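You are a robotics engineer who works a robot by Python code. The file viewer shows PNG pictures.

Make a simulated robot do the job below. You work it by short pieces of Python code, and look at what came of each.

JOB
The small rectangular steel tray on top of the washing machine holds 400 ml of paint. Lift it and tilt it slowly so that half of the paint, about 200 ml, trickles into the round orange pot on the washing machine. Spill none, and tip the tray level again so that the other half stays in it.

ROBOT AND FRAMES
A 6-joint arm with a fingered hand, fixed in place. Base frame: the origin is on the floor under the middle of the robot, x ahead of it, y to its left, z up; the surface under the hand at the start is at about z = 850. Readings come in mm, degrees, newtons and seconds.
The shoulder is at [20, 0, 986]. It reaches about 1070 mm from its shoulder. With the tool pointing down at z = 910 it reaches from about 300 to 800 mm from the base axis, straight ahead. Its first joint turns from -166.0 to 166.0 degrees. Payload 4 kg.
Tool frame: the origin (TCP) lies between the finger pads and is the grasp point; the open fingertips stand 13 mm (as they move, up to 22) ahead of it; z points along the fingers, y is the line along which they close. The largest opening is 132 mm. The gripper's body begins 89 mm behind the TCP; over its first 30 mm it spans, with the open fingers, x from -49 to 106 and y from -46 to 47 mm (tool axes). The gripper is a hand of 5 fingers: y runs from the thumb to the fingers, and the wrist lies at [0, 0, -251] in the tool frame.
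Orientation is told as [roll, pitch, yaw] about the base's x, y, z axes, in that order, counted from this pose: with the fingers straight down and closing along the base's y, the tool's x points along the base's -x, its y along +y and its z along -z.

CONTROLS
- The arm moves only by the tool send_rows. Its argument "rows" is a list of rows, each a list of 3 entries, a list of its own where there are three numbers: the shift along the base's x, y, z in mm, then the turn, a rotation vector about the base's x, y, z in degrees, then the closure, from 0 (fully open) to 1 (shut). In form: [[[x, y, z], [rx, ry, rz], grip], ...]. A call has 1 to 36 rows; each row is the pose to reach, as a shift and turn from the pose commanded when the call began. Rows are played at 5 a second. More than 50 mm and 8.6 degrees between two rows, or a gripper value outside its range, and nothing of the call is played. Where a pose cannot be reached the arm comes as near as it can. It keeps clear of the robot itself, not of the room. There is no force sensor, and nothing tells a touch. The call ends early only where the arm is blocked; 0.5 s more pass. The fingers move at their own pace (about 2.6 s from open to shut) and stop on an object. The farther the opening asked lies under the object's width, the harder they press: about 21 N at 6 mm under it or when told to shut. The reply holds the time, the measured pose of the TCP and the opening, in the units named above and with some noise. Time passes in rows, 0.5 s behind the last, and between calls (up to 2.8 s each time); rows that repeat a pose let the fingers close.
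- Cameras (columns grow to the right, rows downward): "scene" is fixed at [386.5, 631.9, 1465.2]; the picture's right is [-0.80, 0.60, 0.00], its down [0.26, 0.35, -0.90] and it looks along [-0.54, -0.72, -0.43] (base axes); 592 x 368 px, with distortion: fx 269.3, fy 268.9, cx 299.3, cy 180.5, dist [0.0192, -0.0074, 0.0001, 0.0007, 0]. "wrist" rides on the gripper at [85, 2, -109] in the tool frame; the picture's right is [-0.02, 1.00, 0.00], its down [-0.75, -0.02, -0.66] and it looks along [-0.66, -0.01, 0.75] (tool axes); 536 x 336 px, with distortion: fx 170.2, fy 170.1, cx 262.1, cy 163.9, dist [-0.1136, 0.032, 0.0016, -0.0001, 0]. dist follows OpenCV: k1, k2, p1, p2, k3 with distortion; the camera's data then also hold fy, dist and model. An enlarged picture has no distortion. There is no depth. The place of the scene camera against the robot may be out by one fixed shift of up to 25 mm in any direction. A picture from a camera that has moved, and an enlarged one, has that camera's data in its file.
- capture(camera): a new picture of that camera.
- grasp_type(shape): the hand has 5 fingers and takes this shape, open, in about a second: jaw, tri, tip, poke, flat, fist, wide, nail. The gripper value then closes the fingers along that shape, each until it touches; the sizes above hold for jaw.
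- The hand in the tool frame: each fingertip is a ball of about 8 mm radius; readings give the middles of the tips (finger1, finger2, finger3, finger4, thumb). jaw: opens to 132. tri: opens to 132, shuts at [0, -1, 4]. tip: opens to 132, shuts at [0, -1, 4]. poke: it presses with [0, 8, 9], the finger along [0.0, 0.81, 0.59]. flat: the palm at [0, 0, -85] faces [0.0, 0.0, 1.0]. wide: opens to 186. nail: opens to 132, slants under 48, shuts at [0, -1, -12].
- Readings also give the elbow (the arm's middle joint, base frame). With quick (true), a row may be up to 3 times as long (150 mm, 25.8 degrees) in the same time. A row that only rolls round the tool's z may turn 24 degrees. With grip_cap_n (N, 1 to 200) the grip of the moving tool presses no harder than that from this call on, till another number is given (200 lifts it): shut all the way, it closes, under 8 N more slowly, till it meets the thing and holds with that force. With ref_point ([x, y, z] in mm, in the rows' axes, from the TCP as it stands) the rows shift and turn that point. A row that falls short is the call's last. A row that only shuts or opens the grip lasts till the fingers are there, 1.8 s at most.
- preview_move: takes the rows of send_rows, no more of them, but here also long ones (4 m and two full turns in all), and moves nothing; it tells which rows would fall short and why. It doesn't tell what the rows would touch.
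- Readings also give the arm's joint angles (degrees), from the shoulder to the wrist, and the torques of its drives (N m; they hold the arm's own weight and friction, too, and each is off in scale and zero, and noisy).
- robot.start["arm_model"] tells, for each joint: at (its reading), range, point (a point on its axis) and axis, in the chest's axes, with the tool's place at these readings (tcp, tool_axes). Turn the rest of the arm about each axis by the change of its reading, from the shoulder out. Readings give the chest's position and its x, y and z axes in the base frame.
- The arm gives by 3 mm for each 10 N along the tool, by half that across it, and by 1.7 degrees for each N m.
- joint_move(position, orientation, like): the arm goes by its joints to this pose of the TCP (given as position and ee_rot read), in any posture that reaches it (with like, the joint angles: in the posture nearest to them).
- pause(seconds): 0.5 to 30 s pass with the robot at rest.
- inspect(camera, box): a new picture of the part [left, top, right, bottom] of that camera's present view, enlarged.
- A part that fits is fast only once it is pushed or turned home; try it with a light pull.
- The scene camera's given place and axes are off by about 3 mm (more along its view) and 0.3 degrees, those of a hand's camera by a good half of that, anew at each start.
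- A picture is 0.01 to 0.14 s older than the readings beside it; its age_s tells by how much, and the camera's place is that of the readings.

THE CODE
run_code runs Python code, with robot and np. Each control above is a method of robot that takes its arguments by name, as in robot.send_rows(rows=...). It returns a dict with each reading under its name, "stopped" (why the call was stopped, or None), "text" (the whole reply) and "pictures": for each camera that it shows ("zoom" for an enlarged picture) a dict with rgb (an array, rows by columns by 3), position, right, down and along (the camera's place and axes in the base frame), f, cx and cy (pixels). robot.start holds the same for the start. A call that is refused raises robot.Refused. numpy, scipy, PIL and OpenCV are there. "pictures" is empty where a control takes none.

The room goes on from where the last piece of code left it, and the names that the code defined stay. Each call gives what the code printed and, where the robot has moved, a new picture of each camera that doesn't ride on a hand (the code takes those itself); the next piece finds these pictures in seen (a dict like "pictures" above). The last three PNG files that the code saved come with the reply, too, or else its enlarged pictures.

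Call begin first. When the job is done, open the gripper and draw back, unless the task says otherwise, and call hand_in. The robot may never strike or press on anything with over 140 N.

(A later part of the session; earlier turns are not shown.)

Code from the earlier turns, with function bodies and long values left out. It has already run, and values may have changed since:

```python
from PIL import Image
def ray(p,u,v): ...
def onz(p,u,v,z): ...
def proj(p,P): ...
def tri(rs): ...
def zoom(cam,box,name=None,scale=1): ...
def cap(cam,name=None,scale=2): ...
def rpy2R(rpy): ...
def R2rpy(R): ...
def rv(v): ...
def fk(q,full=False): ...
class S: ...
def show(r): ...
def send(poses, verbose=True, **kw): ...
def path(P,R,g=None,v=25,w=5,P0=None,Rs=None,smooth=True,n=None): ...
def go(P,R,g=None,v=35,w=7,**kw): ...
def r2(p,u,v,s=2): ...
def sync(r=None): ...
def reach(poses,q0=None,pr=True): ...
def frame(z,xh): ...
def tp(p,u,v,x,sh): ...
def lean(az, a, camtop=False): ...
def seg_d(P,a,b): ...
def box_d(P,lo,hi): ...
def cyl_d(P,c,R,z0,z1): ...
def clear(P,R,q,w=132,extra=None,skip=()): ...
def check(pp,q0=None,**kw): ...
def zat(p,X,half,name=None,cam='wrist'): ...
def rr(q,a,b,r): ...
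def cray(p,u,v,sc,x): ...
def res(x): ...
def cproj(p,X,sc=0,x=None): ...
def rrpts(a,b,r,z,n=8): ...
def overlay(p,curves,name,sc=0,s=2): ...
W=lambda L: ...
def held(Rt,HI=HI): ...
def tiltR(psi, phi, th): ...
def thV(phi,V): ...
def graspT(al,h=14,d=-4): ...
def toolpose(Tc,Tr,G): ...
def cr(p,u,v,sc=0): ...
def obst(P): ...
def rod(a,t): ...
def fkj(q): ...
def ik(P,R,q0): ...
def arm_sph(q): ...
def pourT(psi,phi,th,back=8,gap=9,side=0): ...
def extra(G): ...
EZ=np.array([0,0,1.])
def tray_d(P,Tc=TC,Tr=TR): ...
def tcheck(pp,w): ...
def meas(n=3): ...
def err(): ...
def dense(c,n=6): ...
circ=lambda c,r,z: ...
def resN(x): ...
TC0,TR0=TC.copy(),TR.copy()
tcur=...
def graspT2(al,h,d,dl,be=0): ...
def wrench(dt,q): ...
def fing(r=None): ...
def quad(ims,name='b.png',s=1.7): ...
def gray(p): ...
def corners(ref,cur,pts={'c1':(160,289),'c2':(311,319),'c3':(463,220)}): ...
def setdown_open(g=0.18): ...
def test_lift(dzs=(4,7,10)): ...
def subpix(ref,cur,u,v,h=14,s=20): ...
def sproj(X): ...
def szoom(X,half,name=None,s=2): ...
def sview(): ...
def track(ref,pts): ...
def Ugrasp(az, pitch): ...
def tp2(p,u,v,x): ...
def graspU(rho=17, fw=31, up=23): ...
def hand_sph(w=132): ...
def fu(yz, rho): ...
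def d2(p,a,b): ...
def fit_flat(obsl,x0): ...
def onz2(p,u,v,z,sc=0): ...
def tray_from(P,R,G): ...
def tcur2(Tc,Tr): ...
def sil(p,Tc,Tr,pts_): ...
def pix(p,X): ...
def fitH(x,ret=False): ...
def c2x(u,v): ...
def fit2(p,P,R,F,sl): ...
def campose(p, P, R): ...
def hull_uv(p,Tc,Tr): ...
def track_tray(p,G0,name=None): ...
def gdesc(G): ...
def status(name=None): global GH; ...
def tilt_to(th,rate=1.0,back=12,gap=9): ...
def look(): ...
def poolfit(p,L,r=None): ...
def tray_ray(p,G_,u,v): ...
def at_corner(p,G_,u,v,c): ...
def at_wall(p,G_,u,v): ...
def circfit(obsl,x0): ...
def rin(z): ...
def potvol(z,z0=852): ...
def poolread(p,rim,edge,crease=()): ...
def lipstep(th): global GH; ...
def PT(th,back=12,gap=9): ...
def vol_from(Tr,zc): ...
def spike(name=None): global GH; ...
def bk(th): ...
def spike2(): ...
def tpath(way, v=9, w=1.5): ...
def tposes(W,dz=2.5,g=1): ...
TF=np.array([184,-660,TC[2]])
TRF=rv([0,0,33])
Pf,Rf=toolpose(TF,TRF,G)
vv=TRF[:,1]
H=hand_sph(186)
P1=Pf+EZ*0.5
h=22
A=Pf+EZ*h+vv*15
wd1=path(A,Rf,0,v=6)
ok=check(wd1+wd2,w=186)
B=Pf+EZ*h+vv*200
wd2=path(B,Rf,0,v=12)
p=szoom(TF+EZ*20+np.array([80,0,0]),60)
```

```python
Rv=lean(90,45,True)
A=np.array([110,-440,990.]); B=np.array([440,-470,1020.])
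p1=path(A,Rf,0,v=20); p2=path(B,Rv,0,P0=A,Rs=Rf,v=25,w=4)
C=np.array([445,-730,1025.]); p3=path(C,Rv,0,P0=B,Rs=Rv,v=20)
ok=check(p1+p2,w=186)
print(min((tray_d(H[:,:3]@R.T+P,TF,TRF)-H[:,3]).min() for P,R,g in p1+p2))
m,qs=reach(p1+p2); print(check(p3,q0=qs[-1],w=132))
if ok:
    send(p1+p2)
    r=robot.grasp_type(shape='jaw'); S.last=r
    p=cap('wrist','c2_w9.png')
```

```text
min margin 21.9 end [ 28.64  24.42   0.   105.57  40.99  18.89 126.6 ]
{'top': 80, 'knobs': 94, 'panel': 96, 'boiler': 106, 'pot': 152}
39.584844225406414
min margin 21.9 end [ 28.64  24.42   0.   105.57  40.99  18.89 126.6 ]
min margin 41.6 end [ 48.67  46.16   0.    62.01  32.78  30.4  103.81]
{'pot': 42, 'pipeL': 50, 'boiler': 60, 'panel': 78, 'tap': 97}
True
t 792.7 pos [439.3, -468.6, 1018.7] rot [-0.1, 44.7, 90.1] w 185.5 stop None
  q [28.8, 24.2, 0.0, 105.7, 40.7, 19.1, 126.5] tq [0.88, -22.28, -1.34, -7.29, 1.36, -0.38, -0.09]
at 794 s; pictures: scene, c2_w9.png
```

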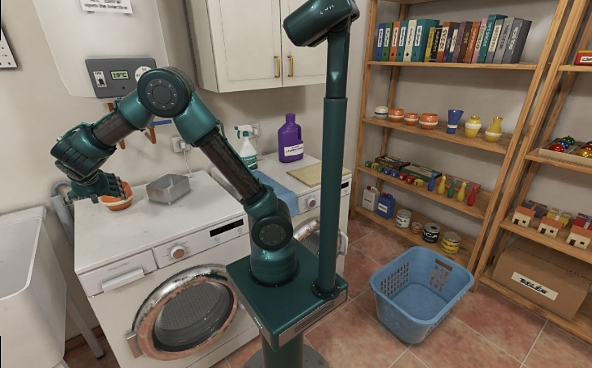

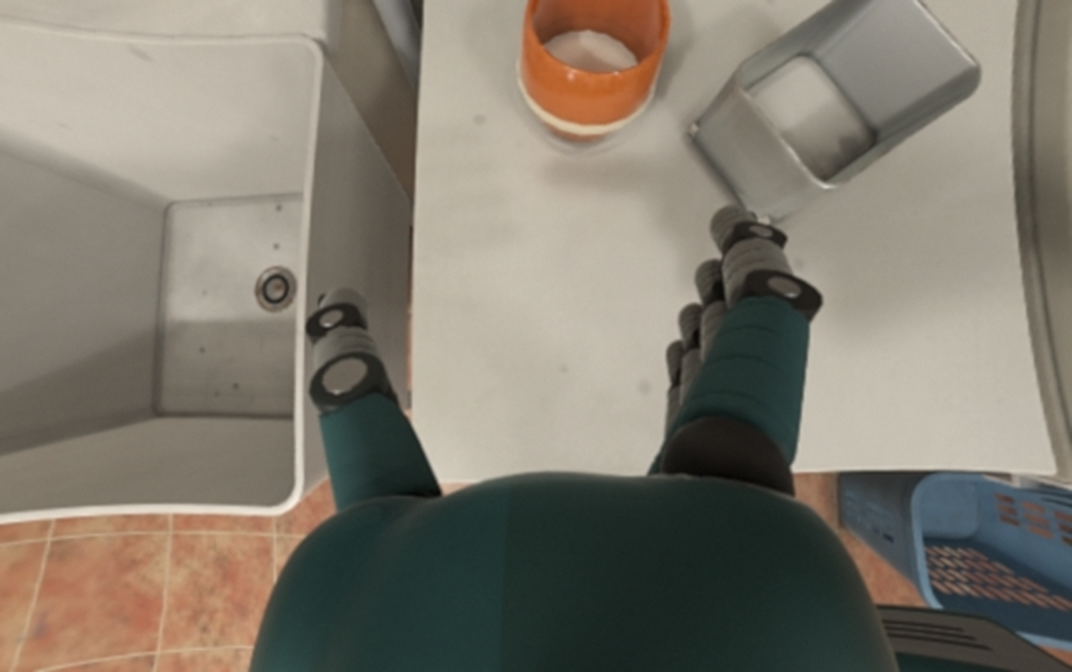

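```python
C=np.array([450,-745,1030.]); p3=path(C,Rv,0,v=20)
if check(p3,w=132):
    send(p3)
    p=cap('wrist','c2_w10.png')
    zoom('wrist',[230,70,420,190],'c2_w11.png',2)
```

```text
min margin 41.6 end [ 49.09  48.64   0.    56.09  33.62  33.22 101.48]
{'pot': 45, 'pipeL': 52, 'boiler': 54, 'panel': 78, 'tap': 88}
t 798.3 pos [450.2, -743.6, 1029.1] rot [0.2, 44.9, 90.1] w 131.9 stop None
  q [49.1, 48.4, 0.0, 56.6, 33.6, 33.1, 101.7] tq [-0.45, -34.3, -2.02, -9.83, 0.69, -0.61, -0.13]
at 798 s; pictures: scene, c2_w10.png, c2_w11.png
```

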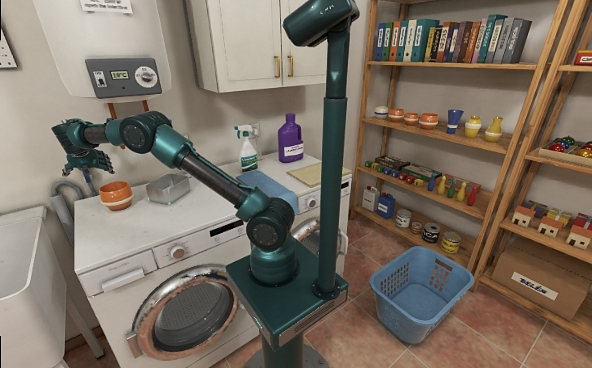

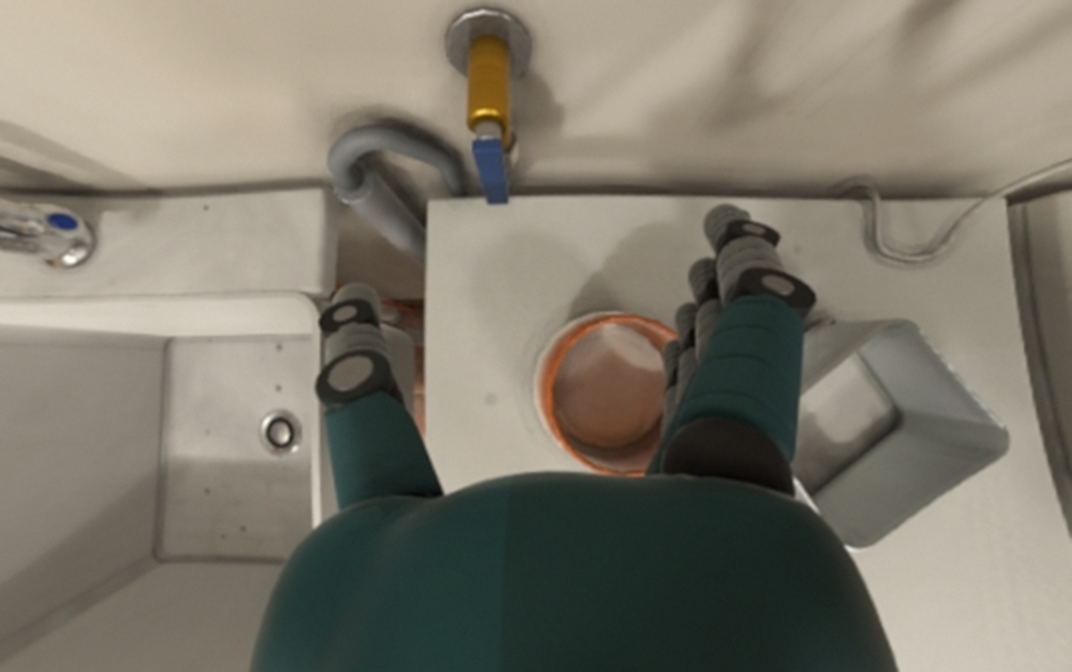

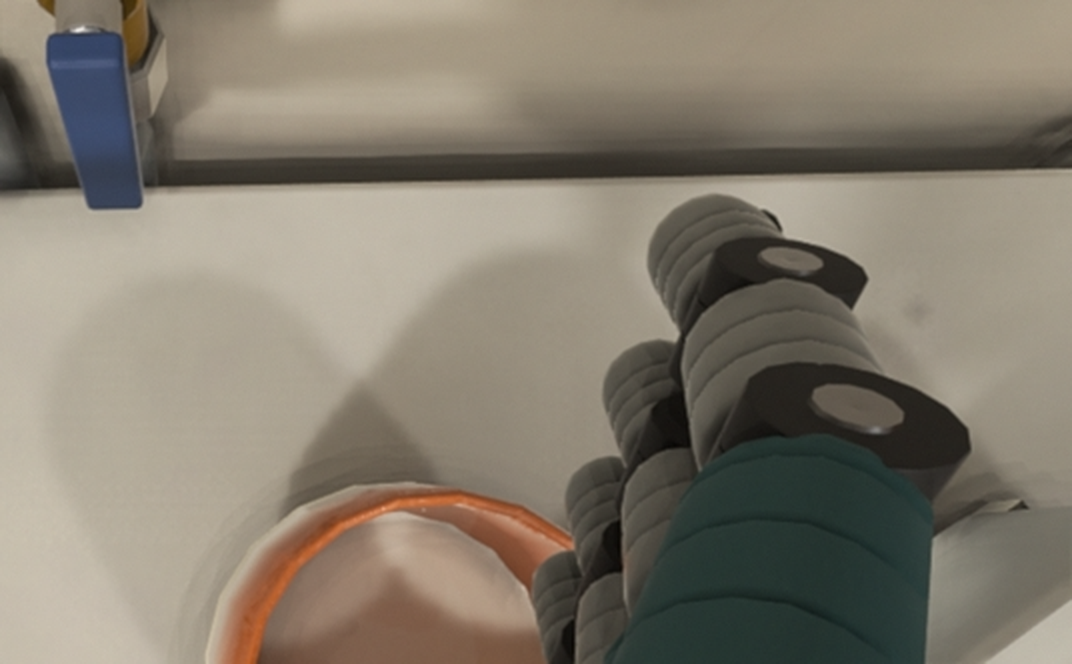

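```python
B=np.array([450,-470,1030.]); D=np.array([450,-250,1060.]); Rd=lean(90,30,True)
p1=path(B,Rv,0,v=22); p2=path(D,Rd,0,P0=B,Rs=Rv,v=25)
if check(p1+p2,w=132): send(p1+p2)
robot.pause(seconds=2)
szoom(np.array([285,-680,890.]),55,'c2_s12.png')
zoom('scene',[40,20,330,200],'c2_s13.png',2)
im=robot.start['pictures']['scene']['rgb']; now=cap('scene')['rgb']
Image.fromarray(np.vstack([im,now])).resize((1184,1472),Image.LANCZOS).save('c2_cmp.png')
```

```text
min margin 35.3 end [  8.71  12.65   0.   109.37  43.37  43.96 136.71]
{'pot': 48, 'pipeL': 52, 'boiler': 54, 'panel': 78, 'tap': 89}
t 805.6 pos [449.0, -249.9, 1061.2] rot [0.2, 30.3, 90.2] w 131.9 stop None
  q [8.5, 12.5, 0.0, 109.5, 43.7, 43.8, 136.5] tq [1.36, -17.87, -0.84, -8.59, 1.01, -0.2, -0.05]
at 808 s; pictures: scene, c2_s12.png, c2_s13.png, c2_cmp.png
```

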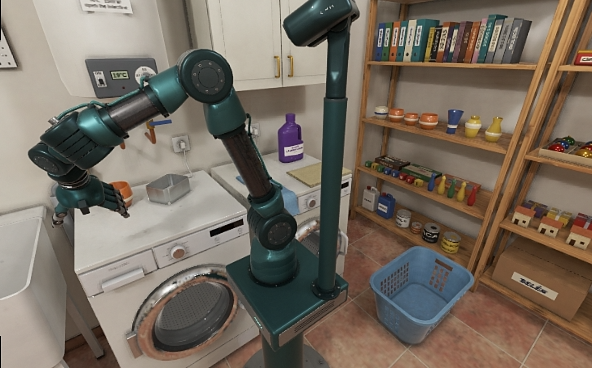

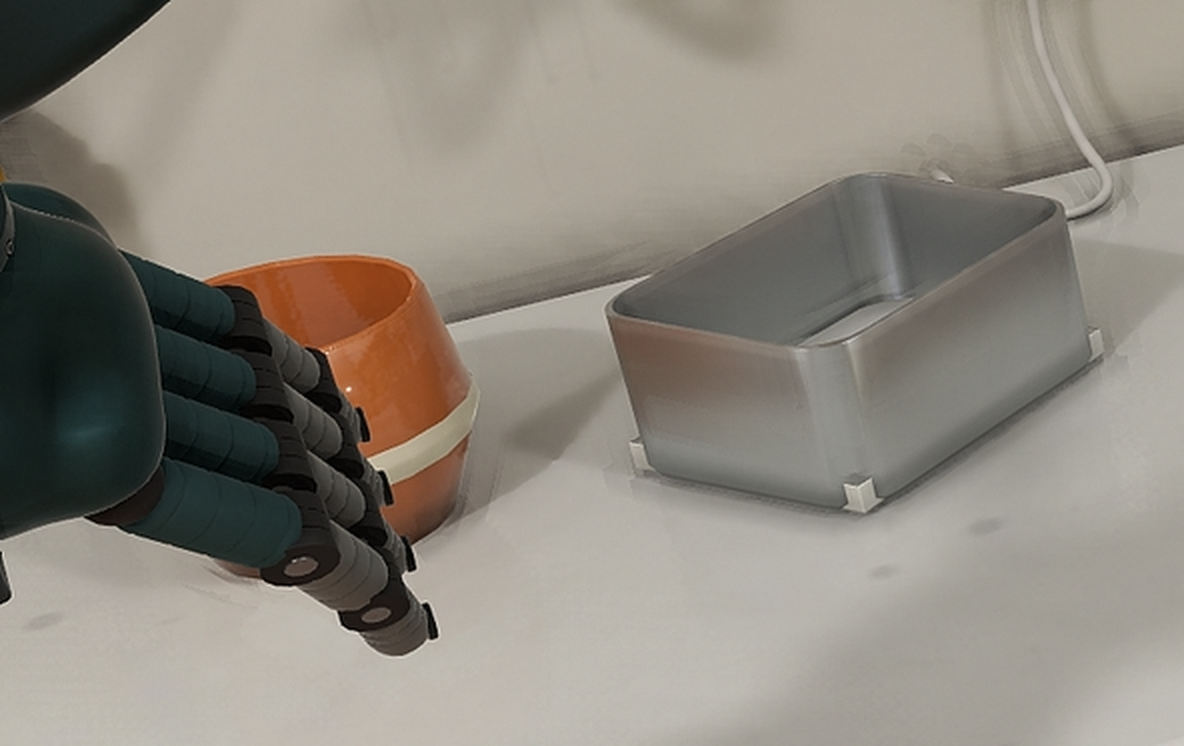

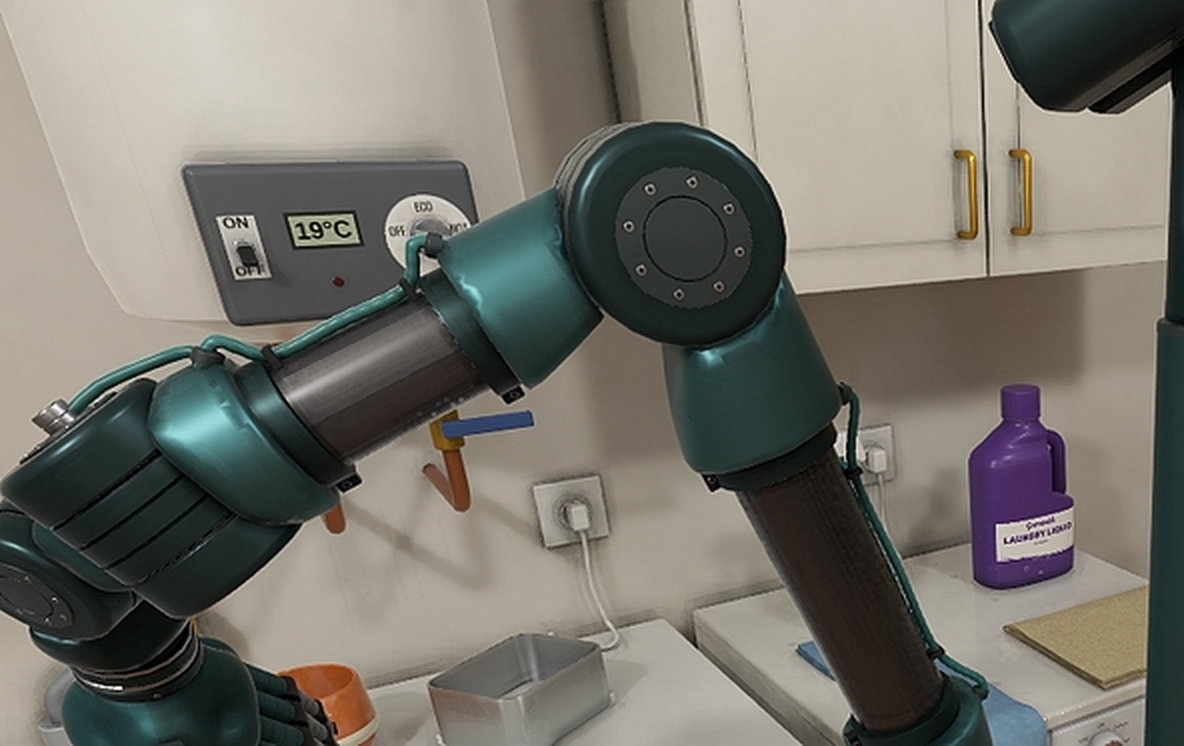

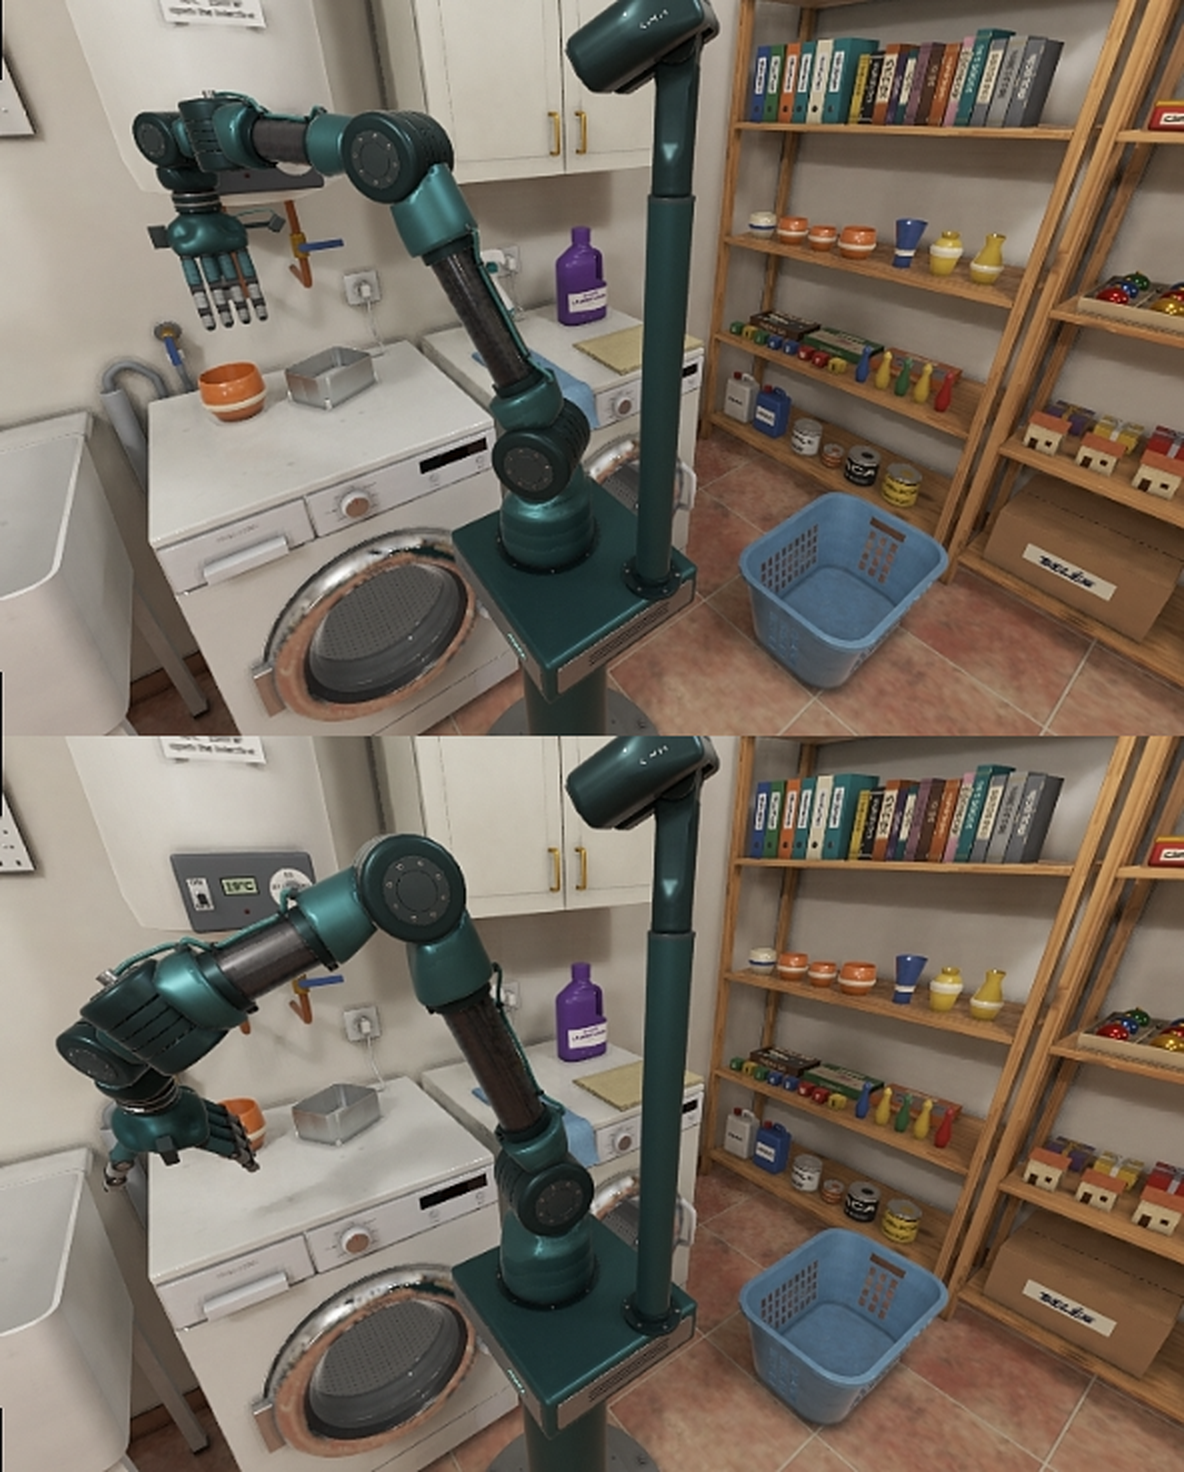

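Request:
hand_in()

```text
Handed in.
```

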